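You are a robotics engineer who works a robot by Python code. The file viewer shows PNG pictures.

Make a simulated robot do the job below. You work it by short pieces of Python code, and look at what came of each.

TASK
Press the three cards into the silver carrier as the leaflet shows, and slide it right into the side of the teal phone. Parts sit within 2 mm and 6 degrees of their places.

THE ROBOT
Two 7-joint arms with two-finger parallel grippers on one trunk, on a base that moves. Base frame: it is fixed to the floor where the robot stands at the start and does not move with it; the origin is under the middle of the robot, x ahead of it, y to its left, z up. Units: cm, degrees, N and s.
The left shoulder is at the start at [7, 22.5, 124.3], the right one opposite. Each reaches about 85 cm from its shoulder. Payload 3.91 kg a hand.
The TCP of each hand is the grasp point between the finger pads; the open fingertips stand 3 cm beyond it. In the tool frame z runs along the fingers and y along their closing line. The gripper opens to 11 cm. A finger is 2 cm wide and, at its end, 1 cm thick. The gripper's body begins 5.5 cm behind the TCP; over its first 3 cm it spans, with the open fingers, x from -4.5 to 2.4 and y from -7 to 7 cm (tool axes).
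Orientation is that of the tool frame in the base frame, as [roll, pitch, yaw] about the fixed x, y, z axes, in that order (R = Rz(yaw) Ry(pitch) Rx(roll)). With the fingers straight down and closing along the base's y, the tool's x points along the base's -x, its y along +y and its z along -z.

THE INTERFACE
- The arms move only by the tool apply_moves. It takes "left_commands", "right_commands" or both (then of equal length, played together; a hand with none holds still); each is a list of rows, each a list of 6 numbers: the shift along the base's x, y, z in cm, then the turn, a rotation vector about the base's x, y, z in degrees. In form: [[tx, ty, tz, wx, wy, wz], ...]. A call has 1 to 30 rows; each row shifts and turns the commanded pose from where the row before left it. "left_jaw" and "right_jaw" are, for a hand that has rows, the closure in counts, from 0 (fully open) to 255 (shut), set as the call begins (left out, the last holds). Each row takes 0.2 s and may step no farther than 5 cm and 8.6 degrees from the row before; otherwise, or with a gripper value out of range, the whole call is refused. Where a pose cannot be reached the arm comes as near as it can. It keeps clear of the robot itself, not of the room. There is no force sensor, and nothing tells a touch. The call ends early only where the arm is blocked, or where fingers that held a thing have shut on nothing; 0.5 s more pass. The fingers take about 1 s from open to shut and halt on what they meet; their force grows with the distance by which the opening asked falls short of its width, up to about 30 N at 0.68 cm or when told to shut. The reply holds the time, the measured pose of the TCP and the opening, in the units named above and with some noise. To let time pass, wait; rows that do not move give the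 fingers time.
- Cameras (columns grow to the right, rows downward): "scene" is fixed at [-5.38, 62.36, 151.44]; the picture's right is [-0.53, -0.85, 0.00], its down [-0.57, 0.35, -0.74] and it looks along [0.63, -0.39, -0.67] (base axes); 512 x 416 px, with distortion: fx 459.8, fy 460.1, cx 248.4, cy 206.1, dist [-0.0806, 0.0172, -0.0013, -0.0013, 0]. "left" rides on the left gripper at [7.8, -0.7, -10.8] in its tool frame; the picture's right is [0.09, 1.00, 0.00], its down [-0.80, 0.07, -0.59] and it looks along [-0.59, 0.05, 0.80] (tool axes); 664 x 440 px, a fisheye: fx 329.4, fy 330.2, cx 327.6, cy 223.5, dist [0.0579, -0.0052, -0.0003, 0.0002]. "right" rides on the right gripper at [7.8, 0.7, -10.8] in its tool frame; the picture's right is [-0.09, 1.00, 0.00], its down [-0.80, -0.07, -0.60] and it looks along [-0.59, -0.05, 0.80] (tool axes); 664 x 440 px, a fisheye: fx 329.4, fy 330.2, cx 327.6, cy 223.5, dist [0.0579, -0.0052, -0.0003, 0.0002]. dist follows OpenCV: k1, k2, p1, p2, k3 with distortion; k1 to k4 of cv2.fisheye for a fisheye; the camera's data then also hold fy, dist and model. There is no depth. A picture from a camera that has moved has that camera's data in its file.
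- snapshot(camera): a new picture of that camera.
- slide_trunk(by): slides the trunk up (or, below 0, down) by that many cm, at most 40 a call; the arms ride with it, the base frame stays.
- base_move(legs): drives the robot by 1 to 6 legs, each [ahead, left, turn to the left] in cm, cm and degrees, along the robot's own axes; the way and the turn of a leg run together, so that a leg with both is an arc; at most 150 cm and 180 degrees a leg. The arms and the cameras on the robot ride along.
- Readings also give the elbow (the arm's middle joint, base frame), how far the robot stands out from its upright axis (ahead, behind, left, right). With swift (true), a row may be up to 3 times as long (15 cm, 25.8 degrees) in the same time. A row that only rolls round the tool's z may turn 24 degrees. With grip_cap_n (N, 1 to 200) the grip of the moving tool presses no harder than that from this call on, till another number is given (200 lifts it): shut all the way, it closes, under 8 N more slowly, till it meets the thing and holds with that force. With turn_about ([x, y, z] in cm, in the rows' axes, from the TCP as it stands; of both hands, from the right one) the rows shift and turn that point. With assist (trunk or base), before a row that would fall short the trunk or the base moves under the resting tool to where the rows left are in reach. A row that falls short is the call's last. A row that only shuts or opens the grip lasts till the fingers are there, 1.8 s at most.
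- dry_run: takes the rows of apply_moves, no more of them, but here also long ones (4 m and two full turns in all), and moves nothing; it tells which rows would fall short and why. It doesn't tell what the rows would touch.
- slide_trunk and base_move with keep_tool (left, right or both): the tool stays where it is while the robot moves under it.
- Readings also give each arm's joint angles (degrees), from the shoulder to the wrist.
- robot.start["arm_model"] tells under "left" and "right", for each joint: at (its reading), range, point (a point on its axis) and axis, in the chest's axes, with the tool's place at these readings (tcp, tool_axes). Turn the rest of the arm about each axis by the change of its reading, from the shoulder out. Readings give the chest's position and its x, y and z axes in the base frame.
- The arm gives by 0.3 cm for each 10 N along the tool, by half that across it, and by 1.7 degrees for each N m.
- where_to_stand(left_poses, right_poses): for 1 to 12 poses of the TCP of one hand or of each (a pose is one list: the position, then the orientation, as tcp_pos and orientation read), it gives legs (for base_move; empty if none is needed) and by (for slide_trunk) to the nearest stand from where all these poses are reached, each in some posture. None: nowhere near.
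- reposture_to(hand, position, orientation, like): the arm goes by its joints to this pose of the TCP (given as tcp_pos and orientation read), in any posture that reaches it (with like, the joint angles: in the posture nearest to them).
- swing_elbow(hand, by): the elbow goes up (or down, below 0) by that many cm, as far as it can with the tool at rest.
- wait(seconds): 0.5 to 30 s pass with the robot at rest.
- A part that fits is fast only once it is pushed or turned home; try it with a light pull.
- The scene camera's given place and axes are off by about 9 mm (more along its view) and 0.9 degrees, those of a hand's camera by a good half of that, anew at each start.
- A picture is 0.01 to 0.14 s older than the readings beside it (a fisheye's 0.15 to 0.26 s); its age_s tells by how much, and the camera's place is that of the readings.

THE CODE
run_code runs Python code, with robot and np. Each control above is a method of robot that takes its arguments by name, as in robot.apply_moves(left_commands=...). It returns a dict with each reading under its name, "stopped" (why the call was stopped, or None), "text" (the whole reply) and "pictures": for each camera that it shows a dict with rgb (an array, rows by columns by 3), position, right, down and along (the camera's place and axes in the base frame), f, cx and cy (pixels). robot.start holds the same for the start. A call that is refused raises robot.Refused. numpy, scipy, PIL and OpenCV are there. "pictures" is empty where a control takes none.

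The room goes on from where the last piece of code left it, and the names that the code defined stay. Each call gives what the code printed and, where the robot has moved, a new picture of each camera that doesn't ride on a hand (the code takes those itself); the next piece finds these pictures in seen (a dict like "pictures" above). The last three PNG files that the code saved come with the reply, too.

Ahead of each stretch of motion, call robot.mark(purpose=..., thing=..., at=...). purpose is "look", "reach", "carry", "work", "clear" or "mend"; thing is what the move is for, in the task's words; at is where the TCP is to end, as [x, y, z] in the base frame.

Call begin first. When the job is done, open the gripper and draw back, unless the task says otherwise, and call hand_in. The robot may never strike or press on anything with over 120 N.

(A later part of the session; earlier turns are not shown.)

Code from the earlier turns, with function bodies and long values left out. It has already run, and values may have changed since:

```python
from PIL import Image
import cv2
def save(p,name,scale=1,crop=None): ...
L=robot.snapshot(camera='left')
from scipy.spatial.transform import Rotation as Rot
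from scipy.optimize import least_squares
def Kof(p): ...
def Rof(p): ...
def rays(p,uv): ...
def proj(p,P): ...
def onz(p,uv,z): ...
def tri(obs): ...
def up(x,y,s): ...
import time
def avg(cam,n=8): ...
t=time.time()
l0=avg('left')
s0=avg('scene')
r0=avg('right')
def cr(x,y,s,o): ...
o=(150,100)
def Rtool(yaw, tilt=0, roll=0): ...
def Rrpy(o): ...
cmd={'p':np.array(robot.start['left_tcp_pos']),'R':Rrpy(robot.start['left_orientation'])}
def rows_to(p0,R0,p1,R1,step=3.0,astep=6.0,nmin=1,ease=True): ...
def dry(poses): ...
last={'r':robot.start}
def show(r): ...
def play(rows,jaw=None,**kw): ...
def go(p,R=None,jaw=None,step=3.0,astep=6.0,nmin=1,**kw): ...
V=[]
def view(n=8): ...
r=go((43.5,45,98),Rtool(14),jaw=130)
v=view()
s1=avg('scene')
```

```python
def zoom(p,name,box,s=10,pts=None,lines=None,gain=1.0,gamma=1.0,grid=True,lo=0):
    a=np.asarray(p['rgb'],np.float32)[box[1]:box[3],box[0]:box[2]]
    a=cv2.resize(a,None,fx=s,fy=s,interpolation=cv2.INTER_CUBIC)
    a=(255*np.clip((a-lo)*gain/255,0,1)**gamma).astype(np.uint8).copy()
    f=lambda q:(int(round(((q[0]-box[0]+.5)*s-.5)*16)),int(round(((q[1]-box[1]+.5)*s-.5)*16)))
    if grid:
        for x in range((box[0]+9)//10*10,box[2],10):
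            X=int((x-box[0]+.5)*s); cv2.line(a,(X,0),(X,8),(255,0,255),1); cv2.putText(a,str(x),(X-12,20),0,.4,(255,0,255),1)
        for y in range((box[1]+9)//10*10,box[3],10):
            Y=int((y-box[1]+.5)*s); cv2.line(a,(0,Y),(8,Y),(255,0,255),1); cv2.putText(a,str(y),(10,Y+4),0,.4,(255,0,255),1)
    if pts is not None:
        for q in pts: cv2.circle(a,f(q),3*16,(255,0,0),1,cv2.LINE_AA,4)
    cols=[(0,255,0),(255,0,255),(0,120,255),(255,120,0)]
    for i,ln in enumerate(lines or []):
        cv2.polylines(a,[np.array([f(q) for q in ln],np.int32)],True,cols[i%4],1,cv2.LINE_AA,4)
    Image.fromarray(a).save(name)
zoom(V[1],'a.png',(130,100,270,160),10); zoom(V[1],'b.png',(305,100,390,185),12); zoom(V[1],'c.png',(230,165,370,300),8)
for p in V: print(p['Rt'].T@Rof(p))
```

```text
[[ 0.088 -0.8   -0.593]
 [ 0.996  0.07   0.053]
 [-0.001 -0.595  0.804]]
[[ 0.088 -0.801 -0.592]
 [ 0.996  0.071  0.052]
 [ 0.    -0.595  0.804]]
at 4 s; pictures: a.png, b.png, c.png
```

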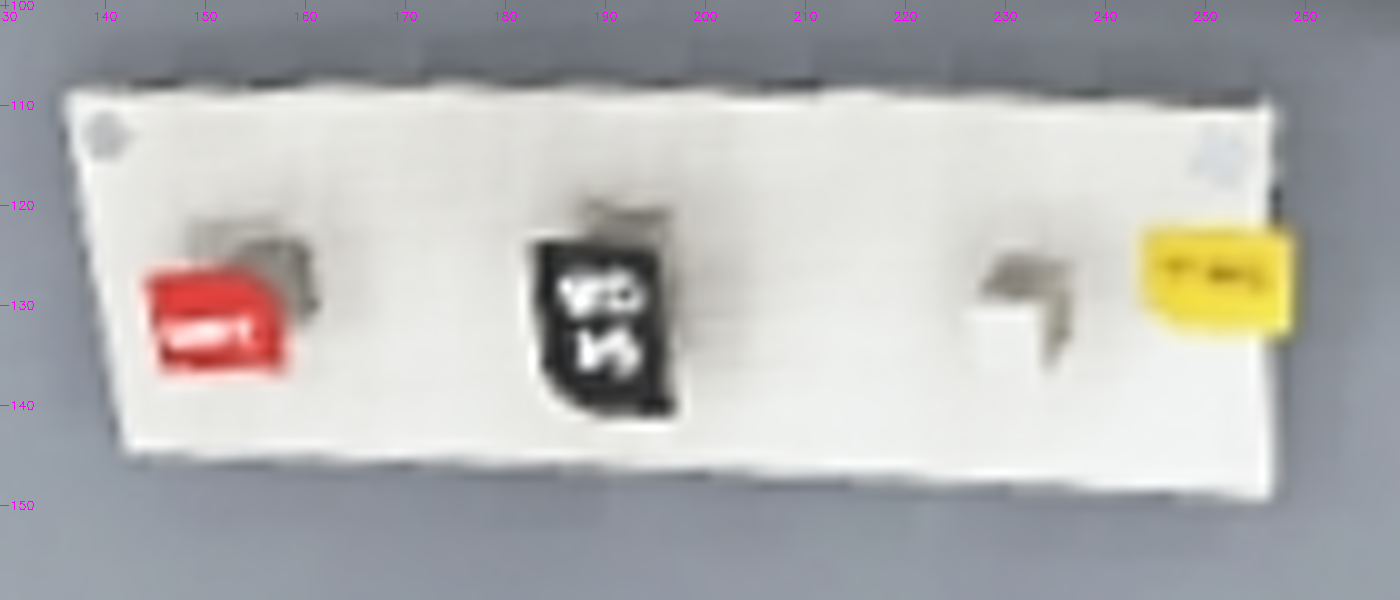

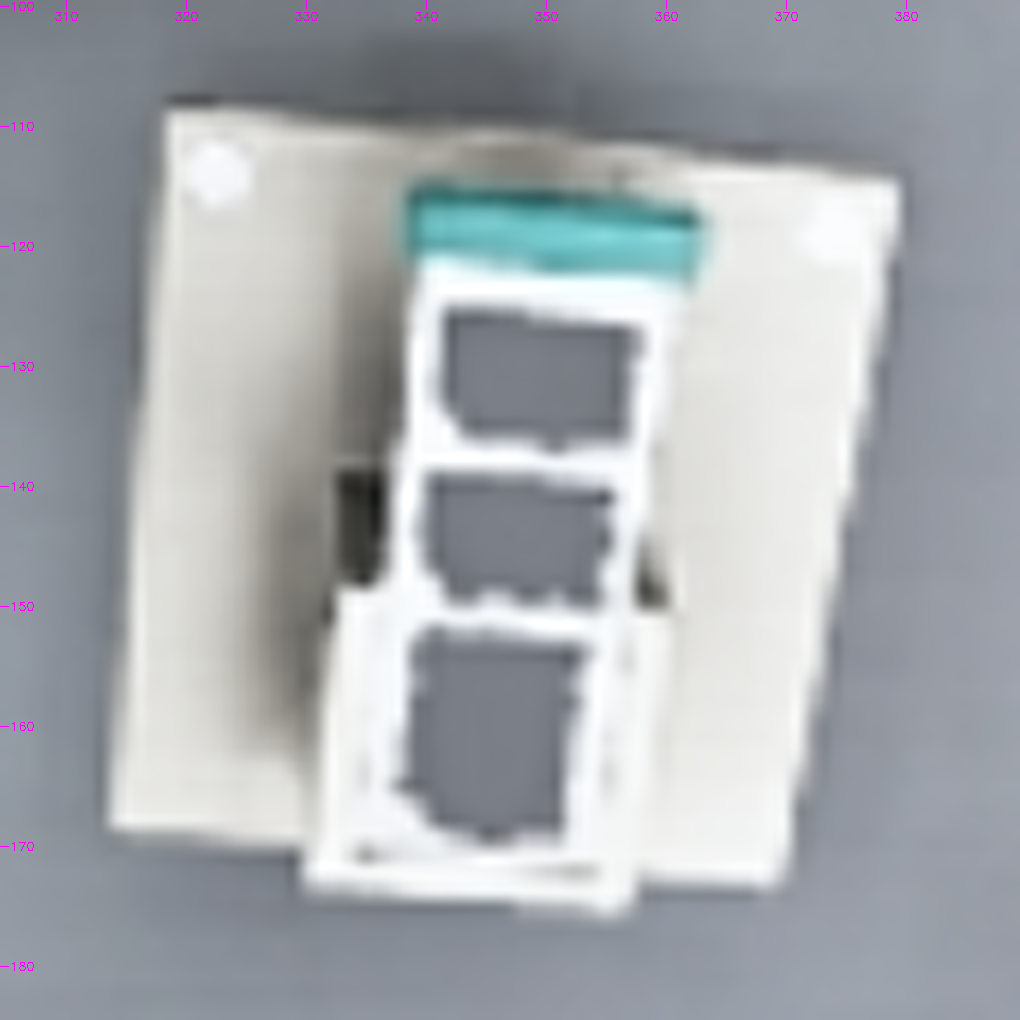

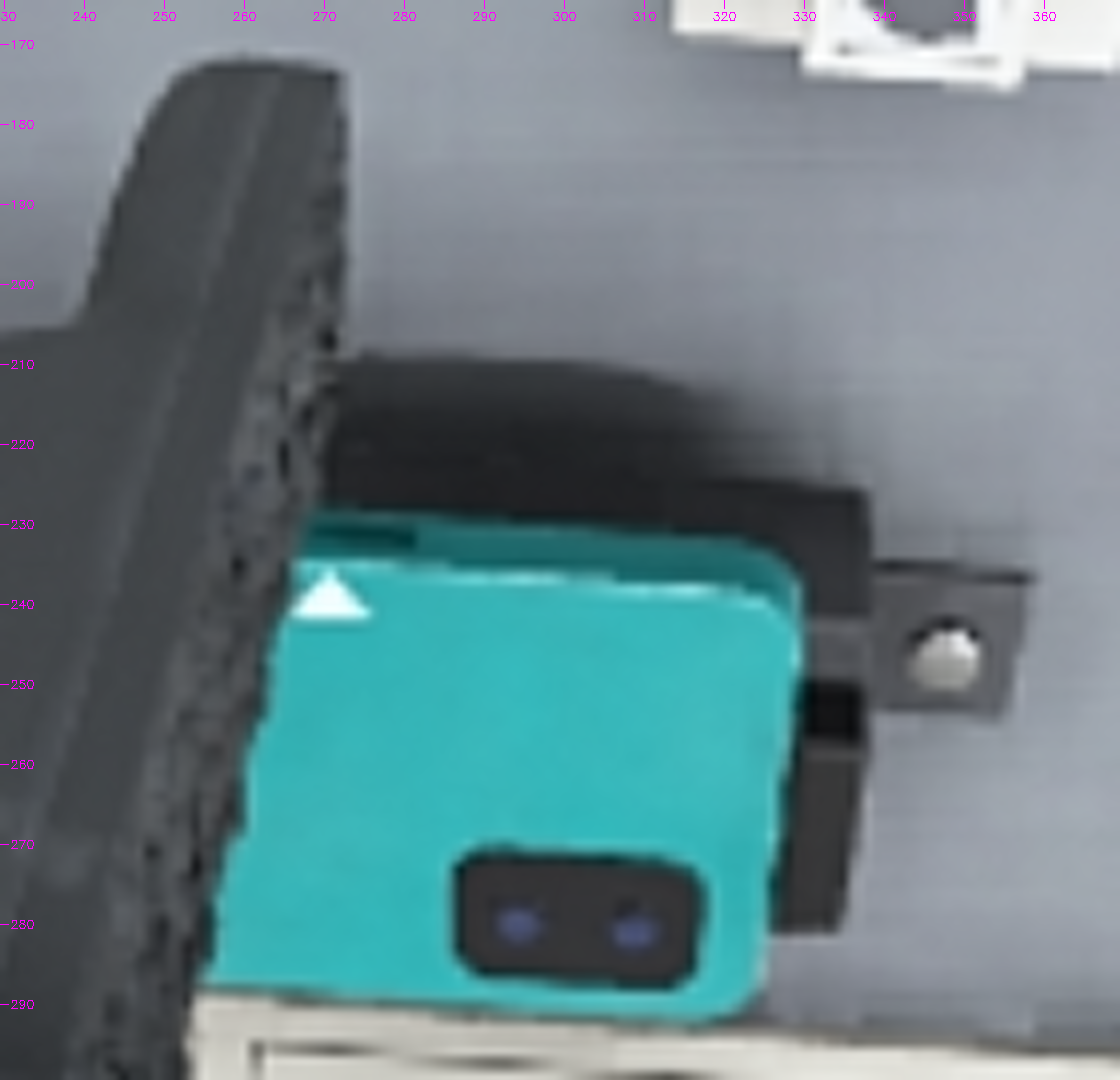

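```python
Rn=Rot.from_matrix(np.mean([p['Rt'].T@Rof(p) for p in V],0)).as_matrix(); tn=np.array([7.8,-0.7,-10.8])
def mkcam(p,pos,R):
    q={k:p[k] for k in('rgb','f','fy','cx','cy','dist','model')}; q.update(position=np.array(pos,float),right=R[:,0],down=R[:,1],along=R[:,2]); return q
def dense(P,n=8,closed=True):
    P=np.asarray(P,float); Q=np.roll(P,-1,0); m=len(P) if closed else len(P)-1
    return np.concatenate([np.linspace(P[i],Q[i],n,endpoint=False) for i in range(m)])
def padlines(c,o):
    out=[]
    for s in(-1,1):
        y=s*o/2; out.append(proj(c,dense([[1,y,3],[-1,y,3],[-1,y,-3],[1,y,-3]]))); out.append(proj(c,dense([[1,y,3],[1,y+s,3],[1,y+s,-3],[1,y,-3]])))
    return out
c=mkcam(V[1],tn,Rn); zoom(c,'a.png',(200,160,460,320),5,lines=padlines(c,5.39),gamma=.6)
zoom(c,'b.png',(235,165,290,235),14,gamma=.6);zoom(c,'c.png',(375,175,430,245),14,gamma=.6)
```

```text
at 4 s; pictures: a.png, b.png, c.png
```

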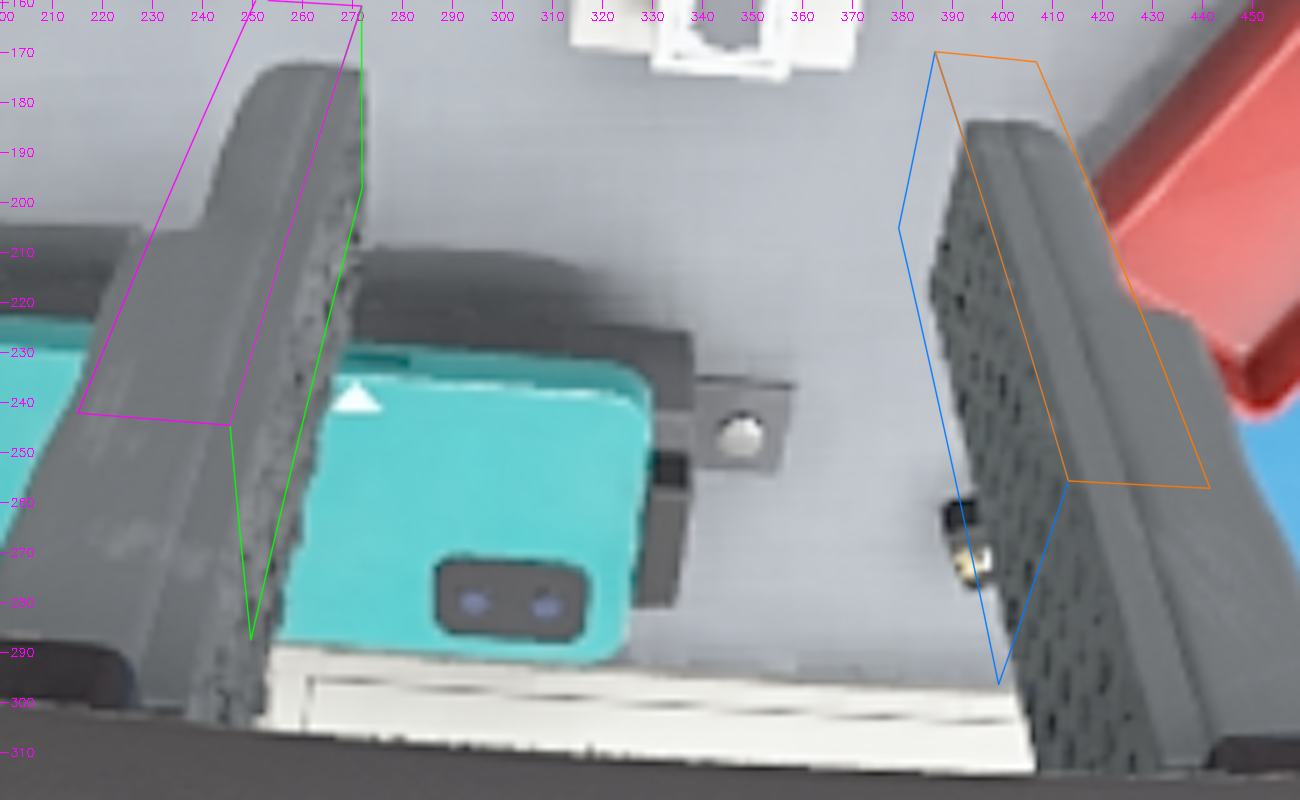

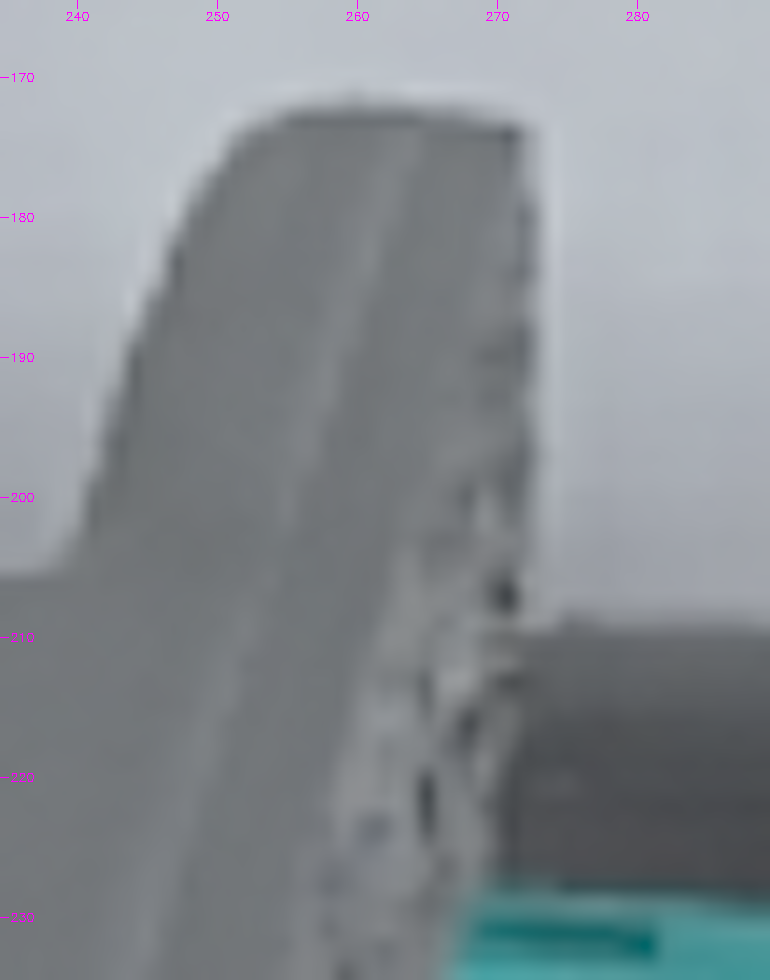

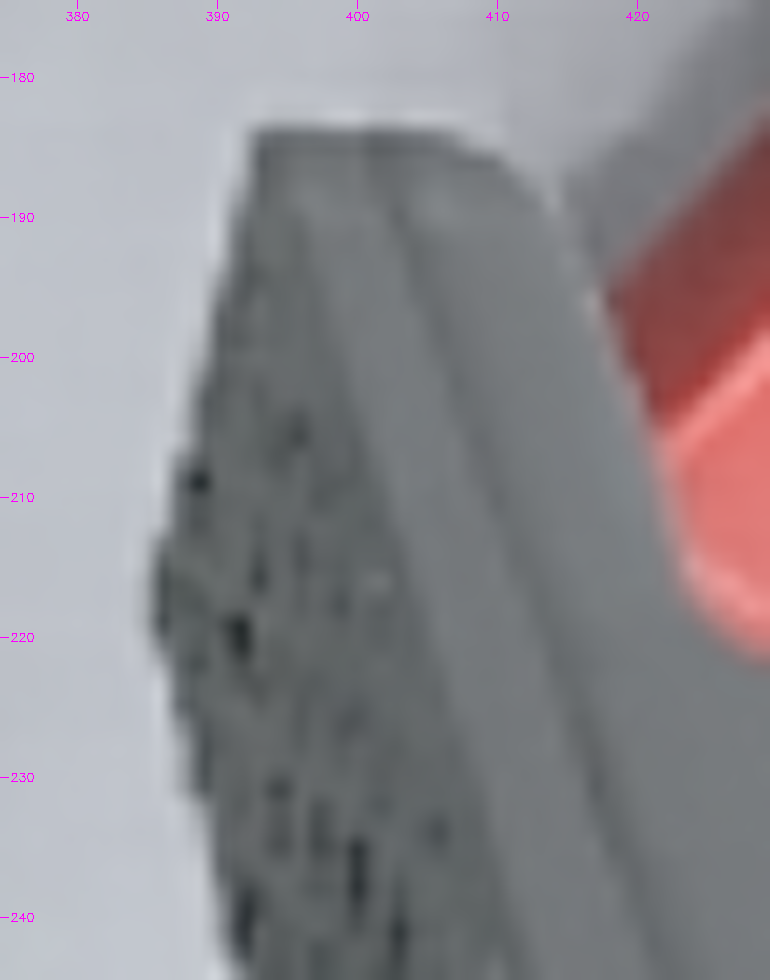

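```python
from scipy.ndimage import map_coordinates
def chan(p,c):
    a=np.asarray(p['rgb'],np.float32)
    if c=='g': return a@np.array([.299,.587,.114],np.float32)
    if c=='B': return a[...,2]
    if c=='G': return a[...,1]
    if c=='R': return a[...,0]
    return a@np.array(c,np.float32)
def edge_pts(c,A,B,ch='g',rng=3.,trim=.12,sp=1.0,sign=0,inside=None,minc=6):
    """subpixel edge points along the projected segment A-B. sign>0: brighter on the side of 3D point `inside`"""
    A=np.array(A,float);B=np.array(B,float); img=chan(c,ch)
    Lp=np.linalg.norm(np.diff(proj(c,[A,B]),axis=0)); n=max(3,int(Lp*(1-2*trim)/sp))
    ts=np.linspace(trim,1-trim,n); P=A+np.outer(ts,B-A); q=proj(c,P); d=proj(c,P+1e-3*(B-A))-q; d/=np.linalg.norm(d,axis=1,keepdims=True); nn=np.c_[-d[:,1],d[:,0]]
    if inside is not None:
        m=n//2
        if (proj(c,inside)[0]-q[m])@nn[m]<0: nn=-nn
    s=np.arange(-rng-.5,rng+.51,.1); out=[]
    xy=q[:,None,:]+nn[:,None,:]*s[None,:,None]
    pr=map_coordinates(img,[xy[...,1],xy[...,0]],order=3,mode='nearest')
    g=pr[:,10:]-pr[:,:-10]; sc=s[5:-5]
    g=np.abs(g) if sign==0 else g*sign
    for i in range(n):
        k=g[i].argmax()
        if g[i,k]<minc or k==0 or k==len(sc)-1: continue
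        w=np.clip(g[i]-.5*g[i,k],0,None)*(np.abs(sc-sc[k])<1.5)
        out.append(q[i]+nn[i]*(w@sc)/w.sum())
    return np.array(out).reshape(-1,2)
def crays(p,uv):
    n=cv2.fisheye.undistortPoints(np.asarray(uv,float).reshape(-1,1,2),Kof(p),np.asarray(p['dist'],float)).reshape(-1,2)
    d=np.c_[n,np.ones(len(n))]; return d/np.linalg.norm(d,axis=1,keepdims=True)
def lres(pos,R,d,A,B):
    n=np.cross(np.asarray(A)-pos,np.asarray(B)-pos); n/=np.linalg.norm(n); return 330*(d@(R.T@n))
# first guess from corners
obsF=[(10.99,-1,1,(213.3,169.3)),(10.99,-1,-1,(216.4,203.3)),(10.99,1,1,(449.2,189.6)),(10.99,1,-1,(438.1,221.4)),(5.39,-1,1,(272.3,173.2)),(5.39,1,1,(392.6,183.3)),(5.39,1,-1,(385.0,217.5))]
def mount(x): return tn+x[:3],Rot.from_rotvec(x[3:6],degrees=True).as_matrix()@Rn
def f(x):
    c=mkcam(V[0],*mount(x))
    return np.r_[np.concatenate([proj(c,[sx*x[6],s*(o+x[7])/2,3])[0]-uv for o,s,sx,uv in obsF])/.4,x[:3]/.6,x[3:6]/.6,(x[6]-1)/.1,x[7]/.1]
xF=least_squares(f,np.r_[np.zeros(6),1,0]).x; print(xF,f(xF)[:14]*.4)
def fedges(x,o):
    E={}
    for s in(-1,1):
        y=s*(o+x[7])/2; w=x[6]
        E[s,'a']=([w,y,3],[w,y+s*.4,3],[w,y,0]); E[s,'b']=([w,y,3],[-w,y,3],[0,y+s,3]); E[s,'c']=([-w,y,3],[-w,y,-2.5],[-w,y+s,0])
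    return E
def fitF(x,views):
    for it in range(2):
        ob=[]
        for i in views:
            c=mkcam(V[i],*mount(x))
            for k,(A,B,I) in fedges(x,V[i]['open']).items():
                e=edge_pts(c,A,B,rng=2.5,inside=I,sign=-1,minc=20,trim=.1)
                if len(e): ob.append((i,k,crays(c,e)))
        def g(x,split=False):
            pos,R=mount(x); rr=[lres(pos,R,d,*fedges(x,V[i]['open'])[k][:2]) for i,k,d in ob]
            return rr if split else np.r_[np.concatenate(rr)/.4,x[:3]/.6,x[3:6]/.6,(x[6]-1)/.1,x[7]/.1]
        x=least_squares(g,x,loss='soft_l1').x
    for (i,k,d),r in zip(ob,g(x,True)): print(i,k,len(r),'%.2f %.2f  ends %.2f %.2f'%(r.mean(),r.std(),r[:5].mean(),r[-5:].mean()))
    return x
xF=fitF(xF,[0,1]); print(xF)
```

```text
[ 0.204 -0.091  0.673  0.527  0.149 -0.227  0.945  0.106] [-0.381 -0.122  0.197  0.284 -0.244 -0.022  0.138  0.225  0.256 -0.112  0.053  0.212 -0.033 -0.47 ]
0 (-1, 'a') 6 -0.09 0.13  ends -0.10 -0.13
0 (-1, 'b') 18 0.09 0.19  ends 0.01 0.24
0 (-1, 'c') 64 -0.09 0.49  ends -0.06 -0.12
0 (1, 'a') 6 0.13 0.34  ends 0.15 -0.01
0 (1, 'b') 27 0.04 0.21  ends -0.01 0.09
0 (1, 'c') 62 0.00 0.15  ends 0.02 0.07
1 (-1, 'a') 6 0.08 0.39  ends -0.00 0.16
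1 (-1, 'b') 28 -0.09 0.25  ends -0.11 0.16
1 (-1, 'c') 50 0.07 0.77  ends 1.47 -0.35
1 (1, 'a') 6 -0.12 0.20  ends -0.07 -0.19
1 (1, 'b') 27 -0.04 0.24  ends 0.10 -0.11
1 (1, 'c') 60 -0.01 0.26  ends 0.10 0.03
[ 0.348 -0.263  0.687 -0.048 -0.331 -0.403  0.96   0.127]
at 4 s; pictures: none, as the robot has not moved
```

```python
def wcam(p,x=None,src='tcp'):
    t,R=mount(xF if x is None else x)
    if src=='tcp': T,Rt=p['tcp'],p['Rt']
    elif src=='cmd': T,Rt=p['cp'],p['cR']
    else:
        Rt=Rot.from_matrix(Rof(p)@Rn.T).as_matrix(); T=p['position']-Rt@tn
    return mkcam(p,T+Rt@t,Rt@R)
o=(150,100)
FE={'s1':[cr(127,284,6,o),(135.8,108.3)],'s2':[cr(514,201,6,o),(257,109.8)],'s3':[cr(551,326,6,o),(256.8,149.3)],'s4':[cr(176,402,6,o),(142,144.6)],
'p1':[cr(696,143,6,o),(318.3,108.5)],'p2':[cr(902,111,6,o),(379.6,114.3)],'p3':[cr(944,320,6,o),(369.8,173.3)],'p4':[cr(747,348,6,o),(313.3,168.5)],
'red':[cr(195,346,6,o),(151,131.8)],'blk':[cr(316,316,6,o),(189.6,132.3)],'yel':[cr(511,260,6,o),(251.2,127.7)],'cap':[cr(788,157,6,o),(350.5,119.5)],'tri':[cr(657,623,6,o),(270.7,239.7)],'lens1':[cr(784,762,6,o),(294.4,280)],'lens2':[cr(834,755,6,o),(308.7,280.9)],'scr':[cr(971,603,6,o),(347.8,246.3)]}
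for src in('tcp','cam','cmd'):
    print(src)
    for k,u in FE.items(): print(k,*tri([(wcam(V[i],src=src),np.array(u[i])) for i in(0,1)]))
```

```text
tcp
s1 [44.599 32.218 89.58 ] [array([ 0. , -0.6]), array([-0.3,  1.2])]
s2 [45.77  38.953 81.035] [array([-0.1, -0.6]), array([-0. ,  1.2])]
s3 [49.439 39.762 80.762] [array([ 0. , -0.1]), array([-0.1,  0.2])]
s4 [53.995 27.177 77.766] [array([-0.6,  0. ]), array([1. , 0.2])]
p1 [43.72  43.794 81.872] [array([-0. , -0.2]), array([-0. ,  0.3])]
p2 [42.546 48.741 81.722] [array([-0.1, -0.5]), array([-0.1,  0.9])]
p3 [47.979 50.13  81.727] [array([ 0. , -0.5]), array([-0.3,  0.9])]
p4 [49.192 45.138 81.762] [array([ 0. , -0.4]), array([-0.2,  0.6])]
red [51.369 28.806 79.285] [array([-0.4,  0.1]), array([ 0.7, -0.1])]
blk [49.028 33.641 81.859] [array([-0. ,  0.1]), array([ 0.1, -0.2])]
yel [47.455 38.83  81.049] [array([-0. , -0.3]), array([-0.1,  0.5])]
cap [43.193 46.27  83.765] [array([-0.1, -0.4]), array([-0.1,  0.7])]
tri [55.733 43.26  84.991] [array([ 0.1, -0.1]), array([-0.2,  0.2])]
lens1 [59.656 46.687 85.425] [array([-0.,  0.]), array([ 0., -0.])]
lens2 [59.218 48.048 85.503] [array([ 0., -0.]), array([-0.,  0.])]
scr [56.513 51.38  81.808] [array([-0.1,  0.3]), array([ 0.3, -0.4])]
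cam
s1 [40.612 36.778 98.504] [array([ 0. , -0.6]), array([-0.4,  1.7])]
s2 [46.231 38.814 80.303] [array([-0.1, -0.7]), array([-0. ,  1.2])]
s3 [49.915 39.663 80.162] [array([-0.,  0.]), array([ 0., -0.])]
s4 [53.472 27.769 79.005] [array([-1.1,  0. ]), array([1.8, 0.4])]
p1 [44.006 43.782 81.547] [array([-0. , -0.2]), array([-0. ,  0.4])]
p2 [42.761 48.759 81.593] [array([-0.1, -0.6]), array([-0.1,  1. ])]
p3 [48.209 50.15  81.62 ] [array([ 0. , -0.4]), array([-0.2,  0.7])]
p4 [49.501 45.138 81.505] [array([ 0. , -0.2]), array([-0.1,  0.3])]
red [51.591 28.763 79.21 ] [array([-0.9,  0.3]), array([ 1.5, -0.2])]
blk [50.066 33.026 80.123] [array([-0.1,  0.4]), array([ 0.4, -0.6])]
yel [47.964 38.684 80.294] [array([-0. , -0.2]), array([-0.1,  0.4])]
cap [43.438 46.282 83.567] [array([-0.1, -0.4]), array([-0.1,  0.8])]
tri [55.974 43.254 84.921] [array([-0.1,  0.2]), array([ 0.3, -0.3])]
lens1 [59.815 46.686 85.458] [array([-0.2,  0.3]), array([ 0.4, -0.4])]
lens2 [59.377 48.046 85.536] [array([-0.2,  0.2]), array([ 0.3, -0.3])]
scr [56.71  51.386 81.792] [array([-0.2,  0.5]), array([ 0.5, -0.8])]
cmd
s1 [53.281 22.859 70.923] [array([ 0. , -0.5]), array([-0.2,  0.8])]
s2 [45.053 39.435 82.844] [array([-0.1, -0.6]), array([-0.,  1.])]
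s3 [48.588 40.186 82.454] [array([ 0.1, -0.4]), array([-0.2,  0.6])]
s4 [54.215 27.143 77.328] [array([ 0.3, -0. ]), array([-0.5, -0. ])]
p1 [43.314 43.987 83.023] [array([-0. , -0.1]), array([-0. ,  0.1])]
p2 [42.265 48.793 82.59 ] [array([-0.1, -0.4]), array([-0.1,  0.7])]
p3 [47.554 50.152 82.6  ] [array([ 0. , -0.7]), array([-0.4,  1.1])]
p4 [48.617 45.291 82.871] [array([ 0.1, -0.6]), array([-0.3,  0.9])]
red [49.96  30.189 81.935] [array([ 0.4, -0.2]), array([-0.8,  0.2])]
blk [47.267 35.026 85.388] [array([ 0.1, -0.2]), array([-0.2,  0.4])]
yel [46.613 39.336 82.936] [array([-0. , -0.4]), array([-0.1,  0.7])]
cap [42.864 46.377 84.68 ] [array([-0.1, -0.3]), array([-0.1,  0.6])]
tri [55.105 43.462 85.776] [array([ 0.4, -0.6]), array([-0.9,  0.9])]
lens1 [59.081 46.812 86.03 ] [array([ 0.4, -0.5]), array([-0.7,  0.7])]
lens2 [58.654 48.145 86.104] [array([ 0.4, -0.5]), array([-0.7,  0.7])]
scr [55.943 51.401 82.571] [array([ 0. , -0.1]), array([-0.1,  0.1])]
at 4 s; pictures: none, as the robot has not moved
```

```python
def J(o): return 255*(1-o/11)
robot.mark(purpose='reach',thing='black memory card',at=[48.3,34.2,90])
r=go((48.3,34.2,90),Rtool(14),jaw=J(2.3))
v=view(); save(v,'l.png',2); zoom(v,'a.png',(250,110,430,230),8)
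```

```text
t 5.7 stop None tcp [48.29, 34.05, 89.94] [-179.8, -0.1, -166.1] open 2.3 | cmd [48.3 34.2 90. ] J [-57.3, 136.7, 23.8, 98.5, -45.1, 17.2, 152.4] chest [0.46, 0.16, 124.38] [0.24, 0.01, -0.3]
view 2 cam in tool [  7.645  -0.674 -10.824]
at 6 s; pictures: scene, l.png, a.png
```

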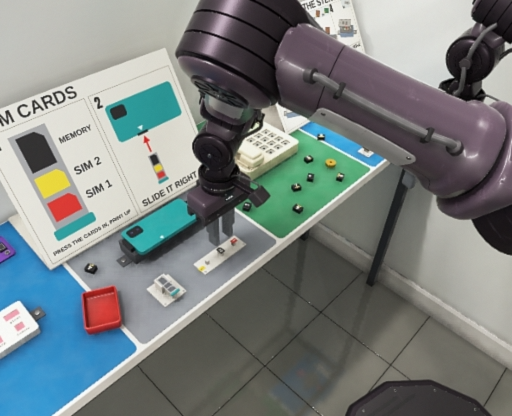

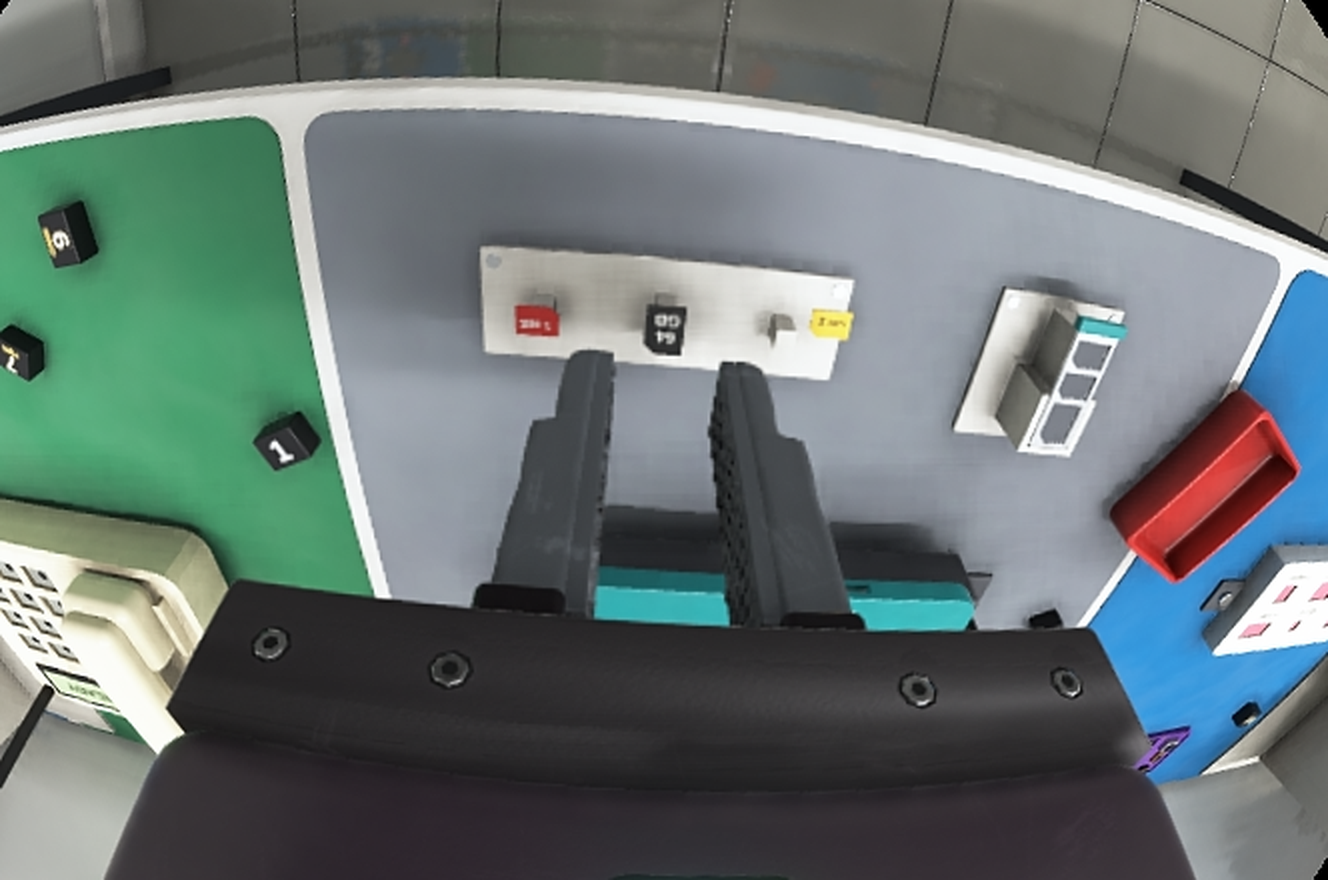

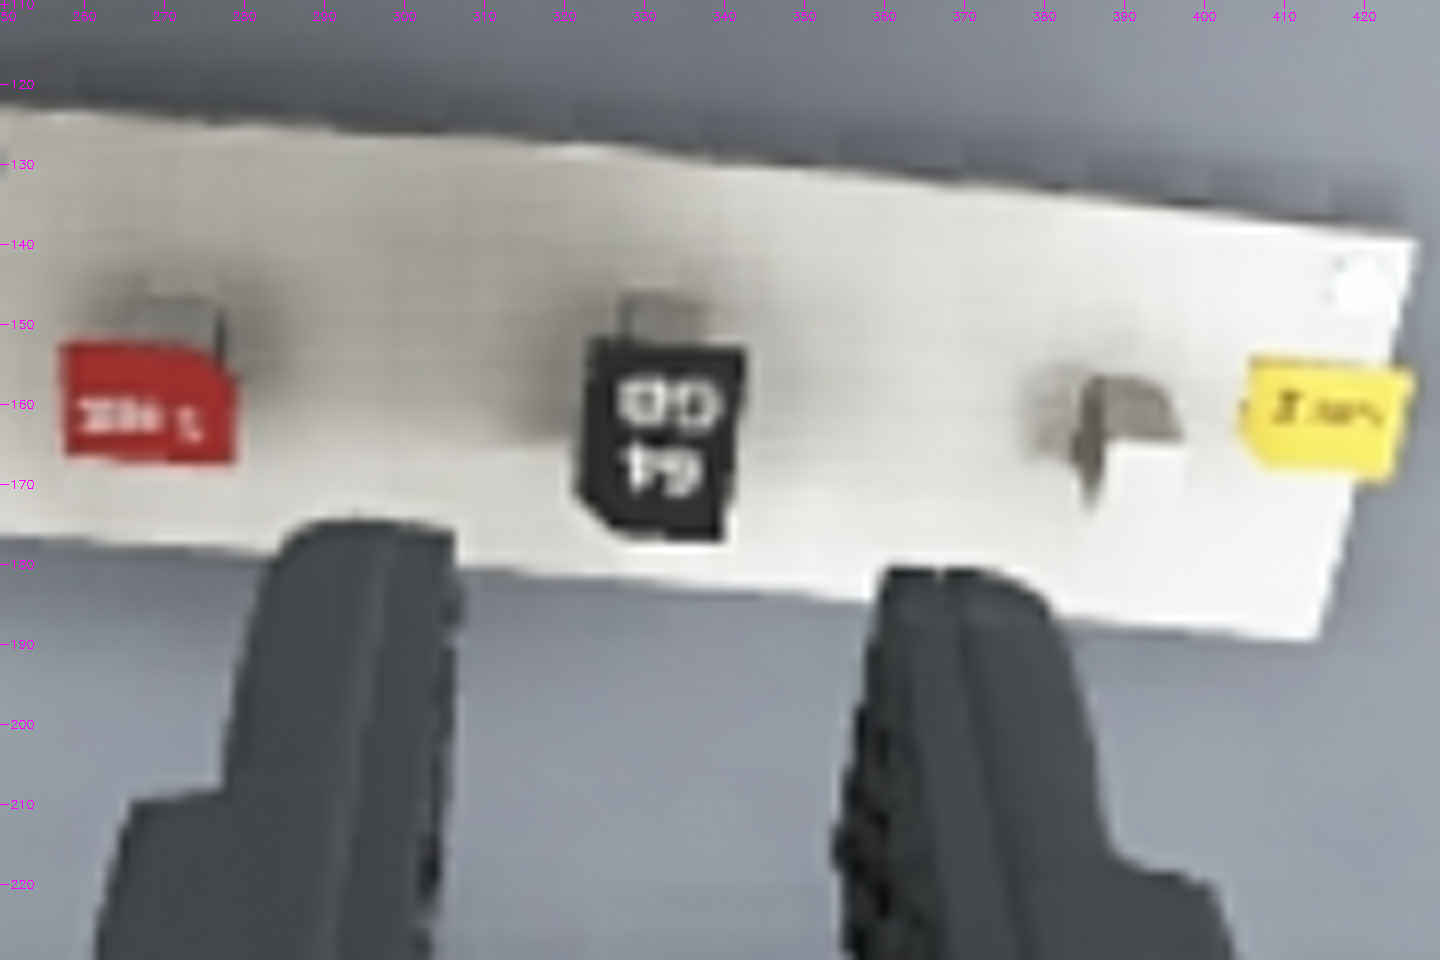

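```python
xF=fitF(xF,[0,1,2]); print(xF)
F2={'s1':(240.3,122.6),'s2':(426.8,138.8),'s3':(414.3,189.6),'s4':(241.5,175.5),'red':(268.2,159.7),'blk':(331.7,164.6),'yel':(415.2,161.8),'p1':(502.5,142.5),'p4':(475.5,215.3),'cap':(550.5,163.5)}
for src in('tcp','cam','cmd'):
    print(src)
    for k,u in F2.items(): print(k,*tri([(wcam(V[i],src=src),np.array((FE[k]+[u])[i])) for i in(0,1,2)]))
zoom(V[2],'a.png',(470,135,570,235),11); zoom(V[2],'b.png',(410,265,500,320),12,gamma=.7)
s2=avg('scene'); save(s2,'s.png',5,(0,40,230,280))
```

```text
0 (-1, 'a') 6 -0.26 0.13  ends -0.27 -0.30
0 (-1, 'b') 19 0.11 0.19  ends 0.02 0.24
0 (-1, 'c') 64 -0.11 0.49  ends -0.11 -0.13
0 (1, 'a') 6 0.01 0.30  ends 0.04 -0.11
0 (1, 'b') 27 0.22 0.21  ends 0.20 0.25
0 (1, 'c') 63 0.10 0.15  ends 0.07 0.23
1 (-1, 'a') 7 -0.07 0.39  ends -0.26 0.08
1 (-1, 'b') 28 0.28 0.25  ends 0.30 0.50
1 (-1, 'c') 50 0.46 0.82  ends 1.83 0.08
1 (1, 'a') 6 -0.16 0.21  ends -0.10 -0.23
1 (1, 'b') 27 -0.10 0.24  ends 0.05 -0.19
1 (1, 'c') 61 -0.10 0.25  ends -0.03 0.01
2 (-1, 'a') 7 0.04 0.37  ends -0.13 0.19
2 (-1, 'b') 26 -0.42 0.45  ends -0.20 -0.69
2 (-1, 'c') 40 -0.41 0.33  ends -0.53 0.08
2 (1, 'a') 6 -0.12 0.18  ends -0.07 -0.18
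2 (1, 'b') 27 -0.06 0.30  ends -0.18 0.05
2 (1, 'c') 41 -0.05 0.36  ends 0.05 -0.21
[ 0.299 -0.294  0.757 -0.106 -0.319 -0.509  0.957  0.077]
tcp
s1 [48.128 28.482 82.114] [array([-0.5, -0.5]), array([0.6, 1.2]), array([ 0.1, -0.4])]
s2 [45.516 39.154 81.782] [array([-0.6, -0.5]), array([1. , 1.5]), array([-0.3, -0.4])]
s3 [48.926 40.012 81.873] [array([-0.6, -0.2]), array([1.2, 1. ]), array([-0.3, -0.6])]
s4 [51.731 29.226 81.783] [array([-0.7, -0.6]), array([1.1, 1.4]), array([-0.1, -0.2])]
red [49.41  30.652 83.108] [array([-0.6, -0.2]), array([1. , 0.9]), array([ 0. , -0.4])]
blk [48.465 34.157 83.126] [array([-0.4,  0.3]), array([0.7, 0.6]), array([ 0.2, -1.3])]
yel [47.07  39.079 82.012] [array([-0.5, -0.2]), array([1., 1.]), array([-0.3, -0.6])]
p1 [43.716 43.842 81.97 ] [array([-0.2, -0.1]), array([0.4, 0.5]), array([-0.1, -0.3])]
p4 [49.103 45.194 82.009] [array([-0.2, -0.2]), array([0.3, 1.1]), array([-0.1, -0.8])]
cap [43.126 46.301 84.03 ] [array([-0.4, -0.3]), array([0.8, 1. ]), array([-0.4, -0.3])]
cam
s1 [48.168 28.623 82.414] [array([-1.1, -0.3]), array([1.6, 1.2]), array([ 0.2, -0.3])]
s2 [45.633 39.182 81.917] [array([-1. , -0.5]), array([1.9, 1.4]), array([-0.6, -0.2])]
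s3 [49.023 40.04  82.018] [array([-1. , -0.1]), array([2.1, 0.8]), array([-0.7, -0.3])]
s4 [51.736 29.36  82.078] [array([-1.2, -0.5]), array([2. , 1.3]), array([-0.2,  0. ])]
red [49.458 30.755 83.35 ] [array([-1.2, -0.1]), array([2. , 0.7]), array([-0. , -0.2])]
blk [48.551 34.217 83.304] [array([-0.9,  0.3]), array([1.8, 0.5]), array([-0. , -1.1])]
yel [47.178 39.11  82.154] [array([-1. , -0.2]), array([1.9, 1. ]), array([-0.6, -0.3])]
p1 [43.842 43.855 82.085] [array([-0.6, -0.2]), array([1.2, 0.5]), array([-0.5, -0. ])]
p4 [49.201 45.204 82.14 ] [array([-0.5, -0.3]), array([1.1, 0.9]), array([-0.5, -0.4])]
cap [43.253 46.307 84.131] [array([-0.7, -0.4]), array([1.5, 0.9]), array([-0.8,  0.1])]
cmd
s1 [48.127 28.646 82.113] [array([ 0.4, -0.4]), array([-1. ,  1.3]), array([ 0.1, -1.1])]
s2 [45.456 39.318 81.938] [array([ 0.2, -0.5]), array([-0.8,  1.5]), array([ 0.4, -1. ])]
s3 [48.839 40.175 82.051] [array([ 0.1, -0.1]), array([-0.5,  1. ]), array([ 0.4, -1.1])]
s4 [51.687 29.421 81.857] [array([ 0.2, -0.6]), array([-0.5,  1.5]), array([ 0.1, -0.9])]
red [49.377 30.833 83.169] [array([ 0.3, -0.2]), array([-0.7,  0.9]), array([ 0.3, -1.1])]
blk [48.411 34.338 83.236] [array([0.4, 0.3]), array([-1.1,  0.6]), array([ 0.7, -1.9])]
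yel [47.001 39.245 82.174] [array([ 0.2, -0.2]), array([-0.8,  1.1]), array([ 0.4, -1.1])]
p1 [43.651 43.98  82.164] [array([ 0.5, -0. ]), array([-1.3,  0.5]), array([ 0.7, -0.8])]
p4 [48.994 45.323 82.229] [array([ 0.4, -0.2]), array([-1.3,  1.2]), array([ 0.8, -1.2])]
cap [43.06  46.419 84.225] [array([ 0.2, -0.3]), array([-0.9,  0.9]), array([ 0.5, -0.7])]
at 6 s; pictures: a.png, b.png, s.png
```

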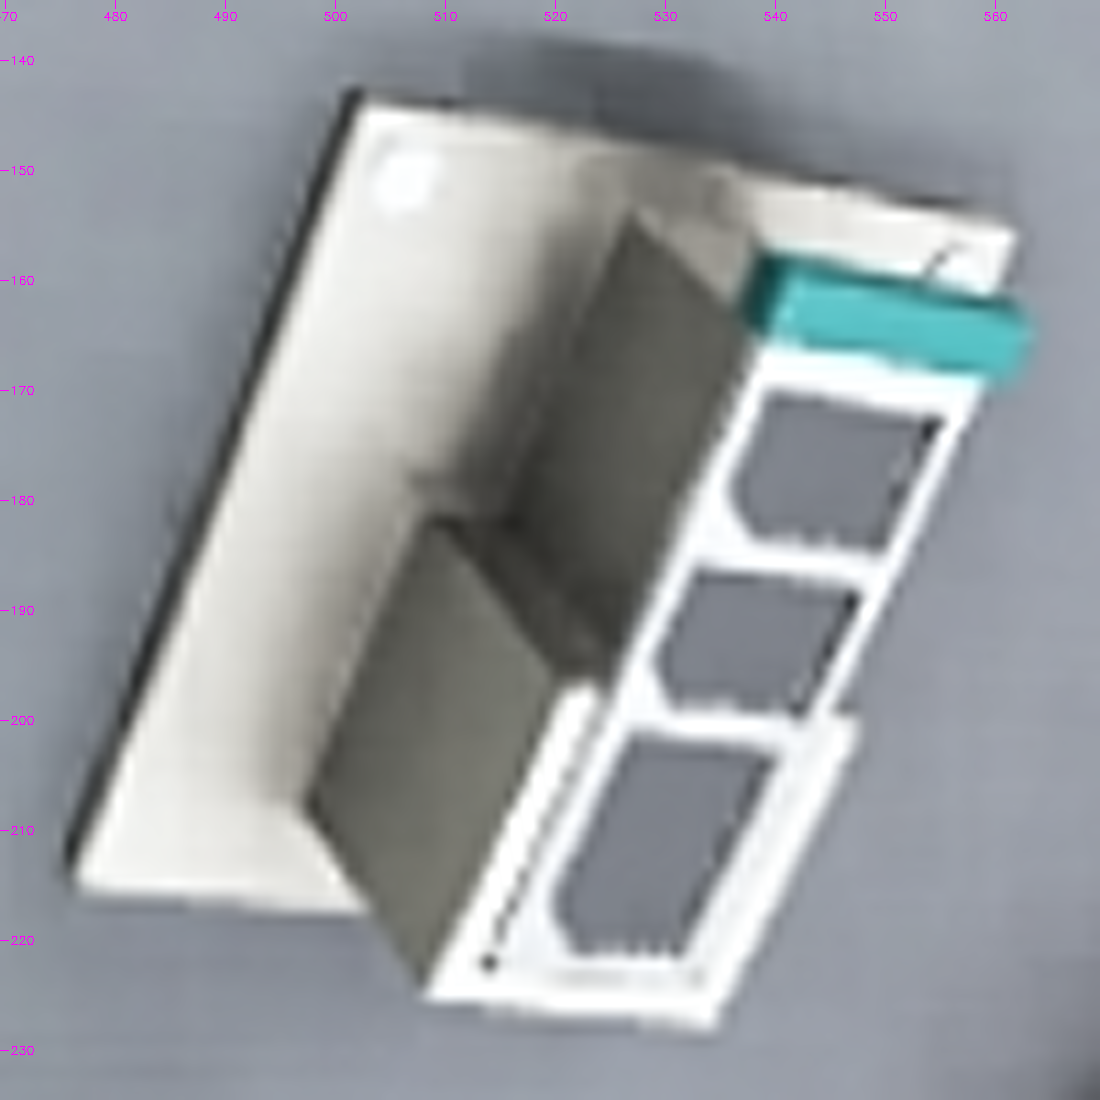

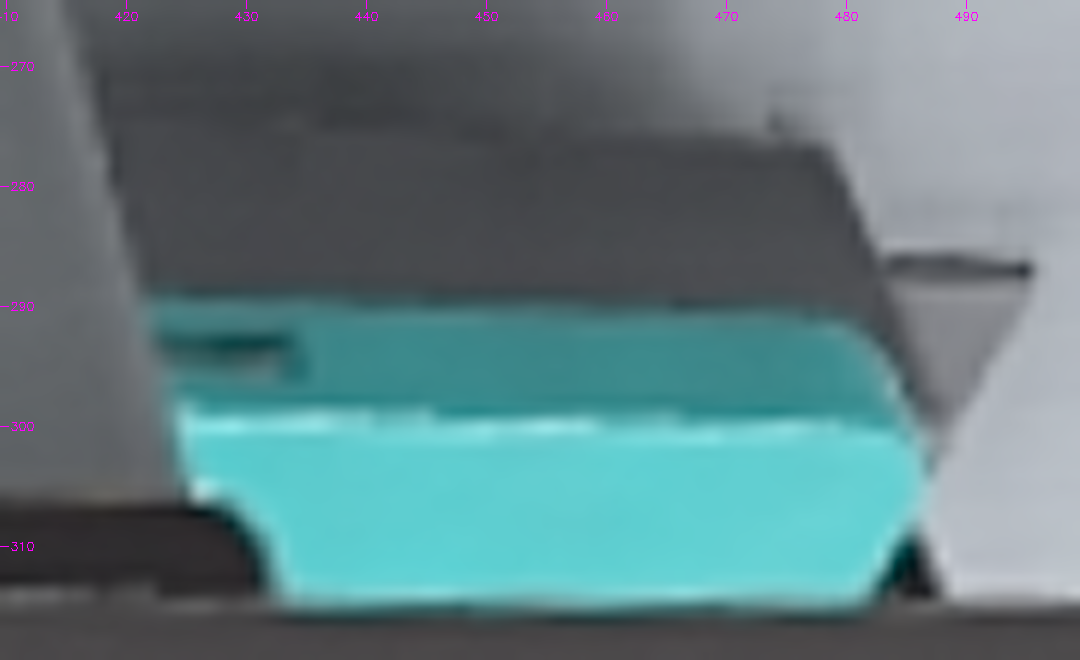

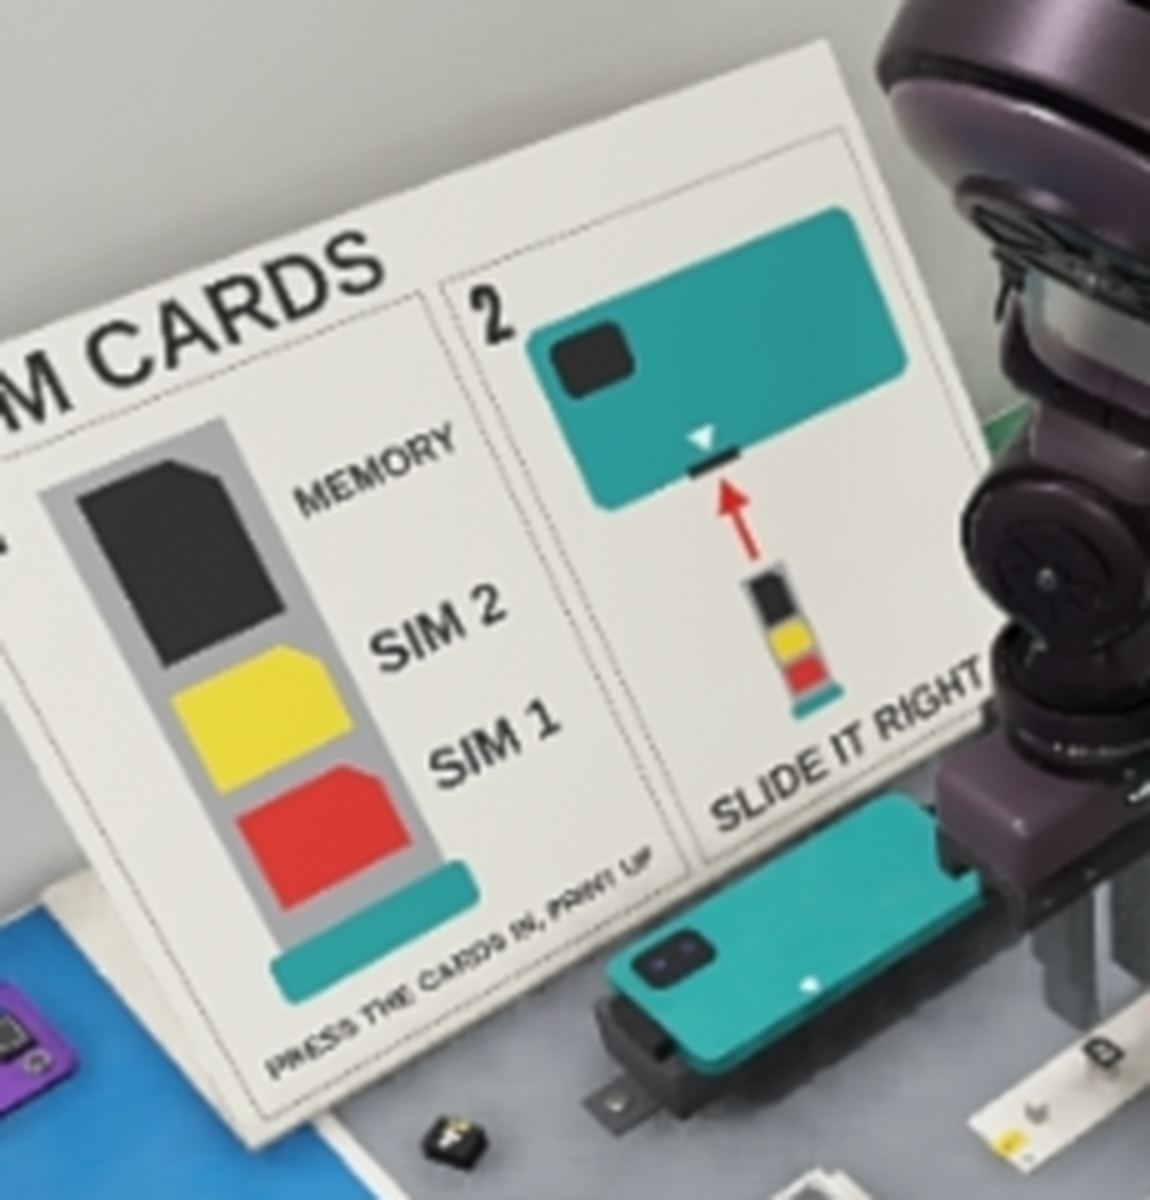

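```python
import itertools
def fmask(p,d=3):
    c=mkcam(p,*mount(xF)); m=np.zeros((440,664),np.uint8); h=(p['open']+xF[7])/2
    for s in(-1,1):
        for (xs,ys,zs) in [((-.97,.97),(h,h+1.05),(0,3)),((-1,1.05),(h,h+1.6),(-5.5,.35))]:
            q=proj(c,[[a,s*b,z] for a,b,z in itertools.product(xs,ys,zs)]); cv2.fillConvexPoly(m,cv2.convexHull(np.round(q).astype(np.int32)),1)
    cv2.fillPoly(m,[np.array([[50,440],[70,330],[100,272],[125,275],[130,290],[330,309],[550,311],[600,440]])],1)
    return cv2.dilate(m,np.ones((2*d+1,2*d+1),np.uint8))>0
def Rz(a): a=np.radians(a); return np.array([[np.cos(a),-np.sin(a),0],[np.sin(a),np.cos(a),0],[0,0,1]])
def rect_edge(x,k,a=0,b=1):
    L_,W_=x[4]/2,x[5]/2
    A,B={'n':((-L_,-W_),(-L_,W_)),'f':((L_,-W_),(L_,W_)),'r':((-L_,-W_),(L_,-W_)),'l':((-L_,W_),(L_,W_))}[k]
    R=Rz(x[3]); A=x[:3]+R@np.r_[A,0]; B=x[:3]+R@np.r_[B,0]; return A+a*(B-A),A+b*(B-A)
def rect_pts(x): return np.array([rect_edge(x,'n')[0],rect_edge(x,'n')[1],rect_edge(x,'f')[1],rect_edge(x,'f')[0]])
FULL={k:(.08,.92) for k in 'nfrl'}
CUT={'n':(.12,.88),'l':(.14,.86),'f':(.35,.88),'r':(.14,.62)}
O={}
def obj(n,x,ch,sign,edges,views,minc=15,sd=None): O[n]=dict(x=np.array(x,float),x0=np.array(x,float),ch=ch,sign=sign,edges=edges,views=views,minc=minc,sd=np.array(sd if sd is not None else [3,3,3,20,3,3.]))
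obj('strip',[48.57,34.22,81.9,13.8,3.55,11.05],'g',1,FULL,None)
obj('plate',[45.8,46.95,81.95,14,5.55,5.1],'g',1,FULL,None)
obj('red',[49.41,30.65,83.1,194,.88,1.23],'G',-1,CUT,[1,2])
obj('blk',[48.46,34.16,83.1,14,1.5,1.1],'g',-1,CUT,[1,2])
obj('yel',[47.07,39.08,82.0,14,.88,1.23],'B',-1,CUT,[1,2])
obj('post',[47.8,37.55,83.0,14,.5,.5],'g',1,FULL,[])
def tr12(a,b): return tri([(wcam(V[1]),np.array(a)),(wcam(V[2]),np.array(b))])
k1=tr12((349.3,131),(545,177.7));k2=tr12((347.3,144.3),(538,193.2));k3=tr12((345.3,161),(529.7,211.6));print(k1,k2,k3)
obj('k1',[*k1[0],14,.92,1.27],'g',-1,CUT,[1,2]);obj('k2',[*k2[0],14,.92,1.27],'g',-1,CUT,[1,2]);obj('k3',[*k3[0],14,1.54,1.14],'g',-1,CUT,[1,2])
print(onz(wcam(V[1]),[(85,75),(130,250),(468,100),(460,145),(200,62),(400,75)],81.75))
print(onz(wcam(V[1]),[(280,236),(320,239),(328,255),(326,280),(310,292),(270,289),(173,240),(180,272),(190,229)],85.2))
def overlay(i,names,box,s,fn,cam=None,**kw):
    c=cam or bcam(i); zoom(c,fn,box,s,lines=[proj(c,dense(rect_pts(O[n]['x']))) for n in names],**kw)
D={}
def bpose(i,d=None):
    d=D.get(i,np.zeros(6)) if d is None else d
    return V[i]['tcp']+d[:3],Rot.from_rotvec(d[3:],degrees=True).as_matrix()@V[i]['Rt']
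def bcam(i,x=None,d=None):
    t,R=mount(xF if x is None else x); T,Rt=bpose(i,d); return mkcam(V[i],T+Rt@t,Rt@R)
overlay(2,list(O),(220,100,580,250),4,'a.png'); overlay(1,list(O),(120,90,400,200),5,'b.png')
```

```text
(array([43.986, 46.447, 84.191]), [array([-0.2,  0.8]), array([ 0.3, -1. ])]) (array([45.067, 46.696, 84.216]), [array([-0.2,  0.9]), array([ 0.3, -1.1])]) (array([46.441, 47.059, 84.236]), [array([-0.1,  0.6]), array([ 0.2, -0.7])])
[[46.181 22.582 81.75 ]
 [66.093 27.487 81.75 ]
 [38.394 55.195 81.75 ]
 [42.303 56.63  81.75 ]
 [42.799 33.526 81.75 ]
 [38.841 48.924 81.75 ]]
[[54.795 43.99  85.2  ]
 [53.912 47.487 85.2  ]
 [55.497 48.811 85.2  ]
 [58.761 49.754 85.2  ]
 [61.045 48.787 85.2  ]
 [62.074 44.729 85.2  ]
 [58.899 34.171 85.2  ]
 [63.194 35.084 85.2  ]
 [56.897 35.78  85.2  ]]
at 6 s; pictures: a.png, b.png
```

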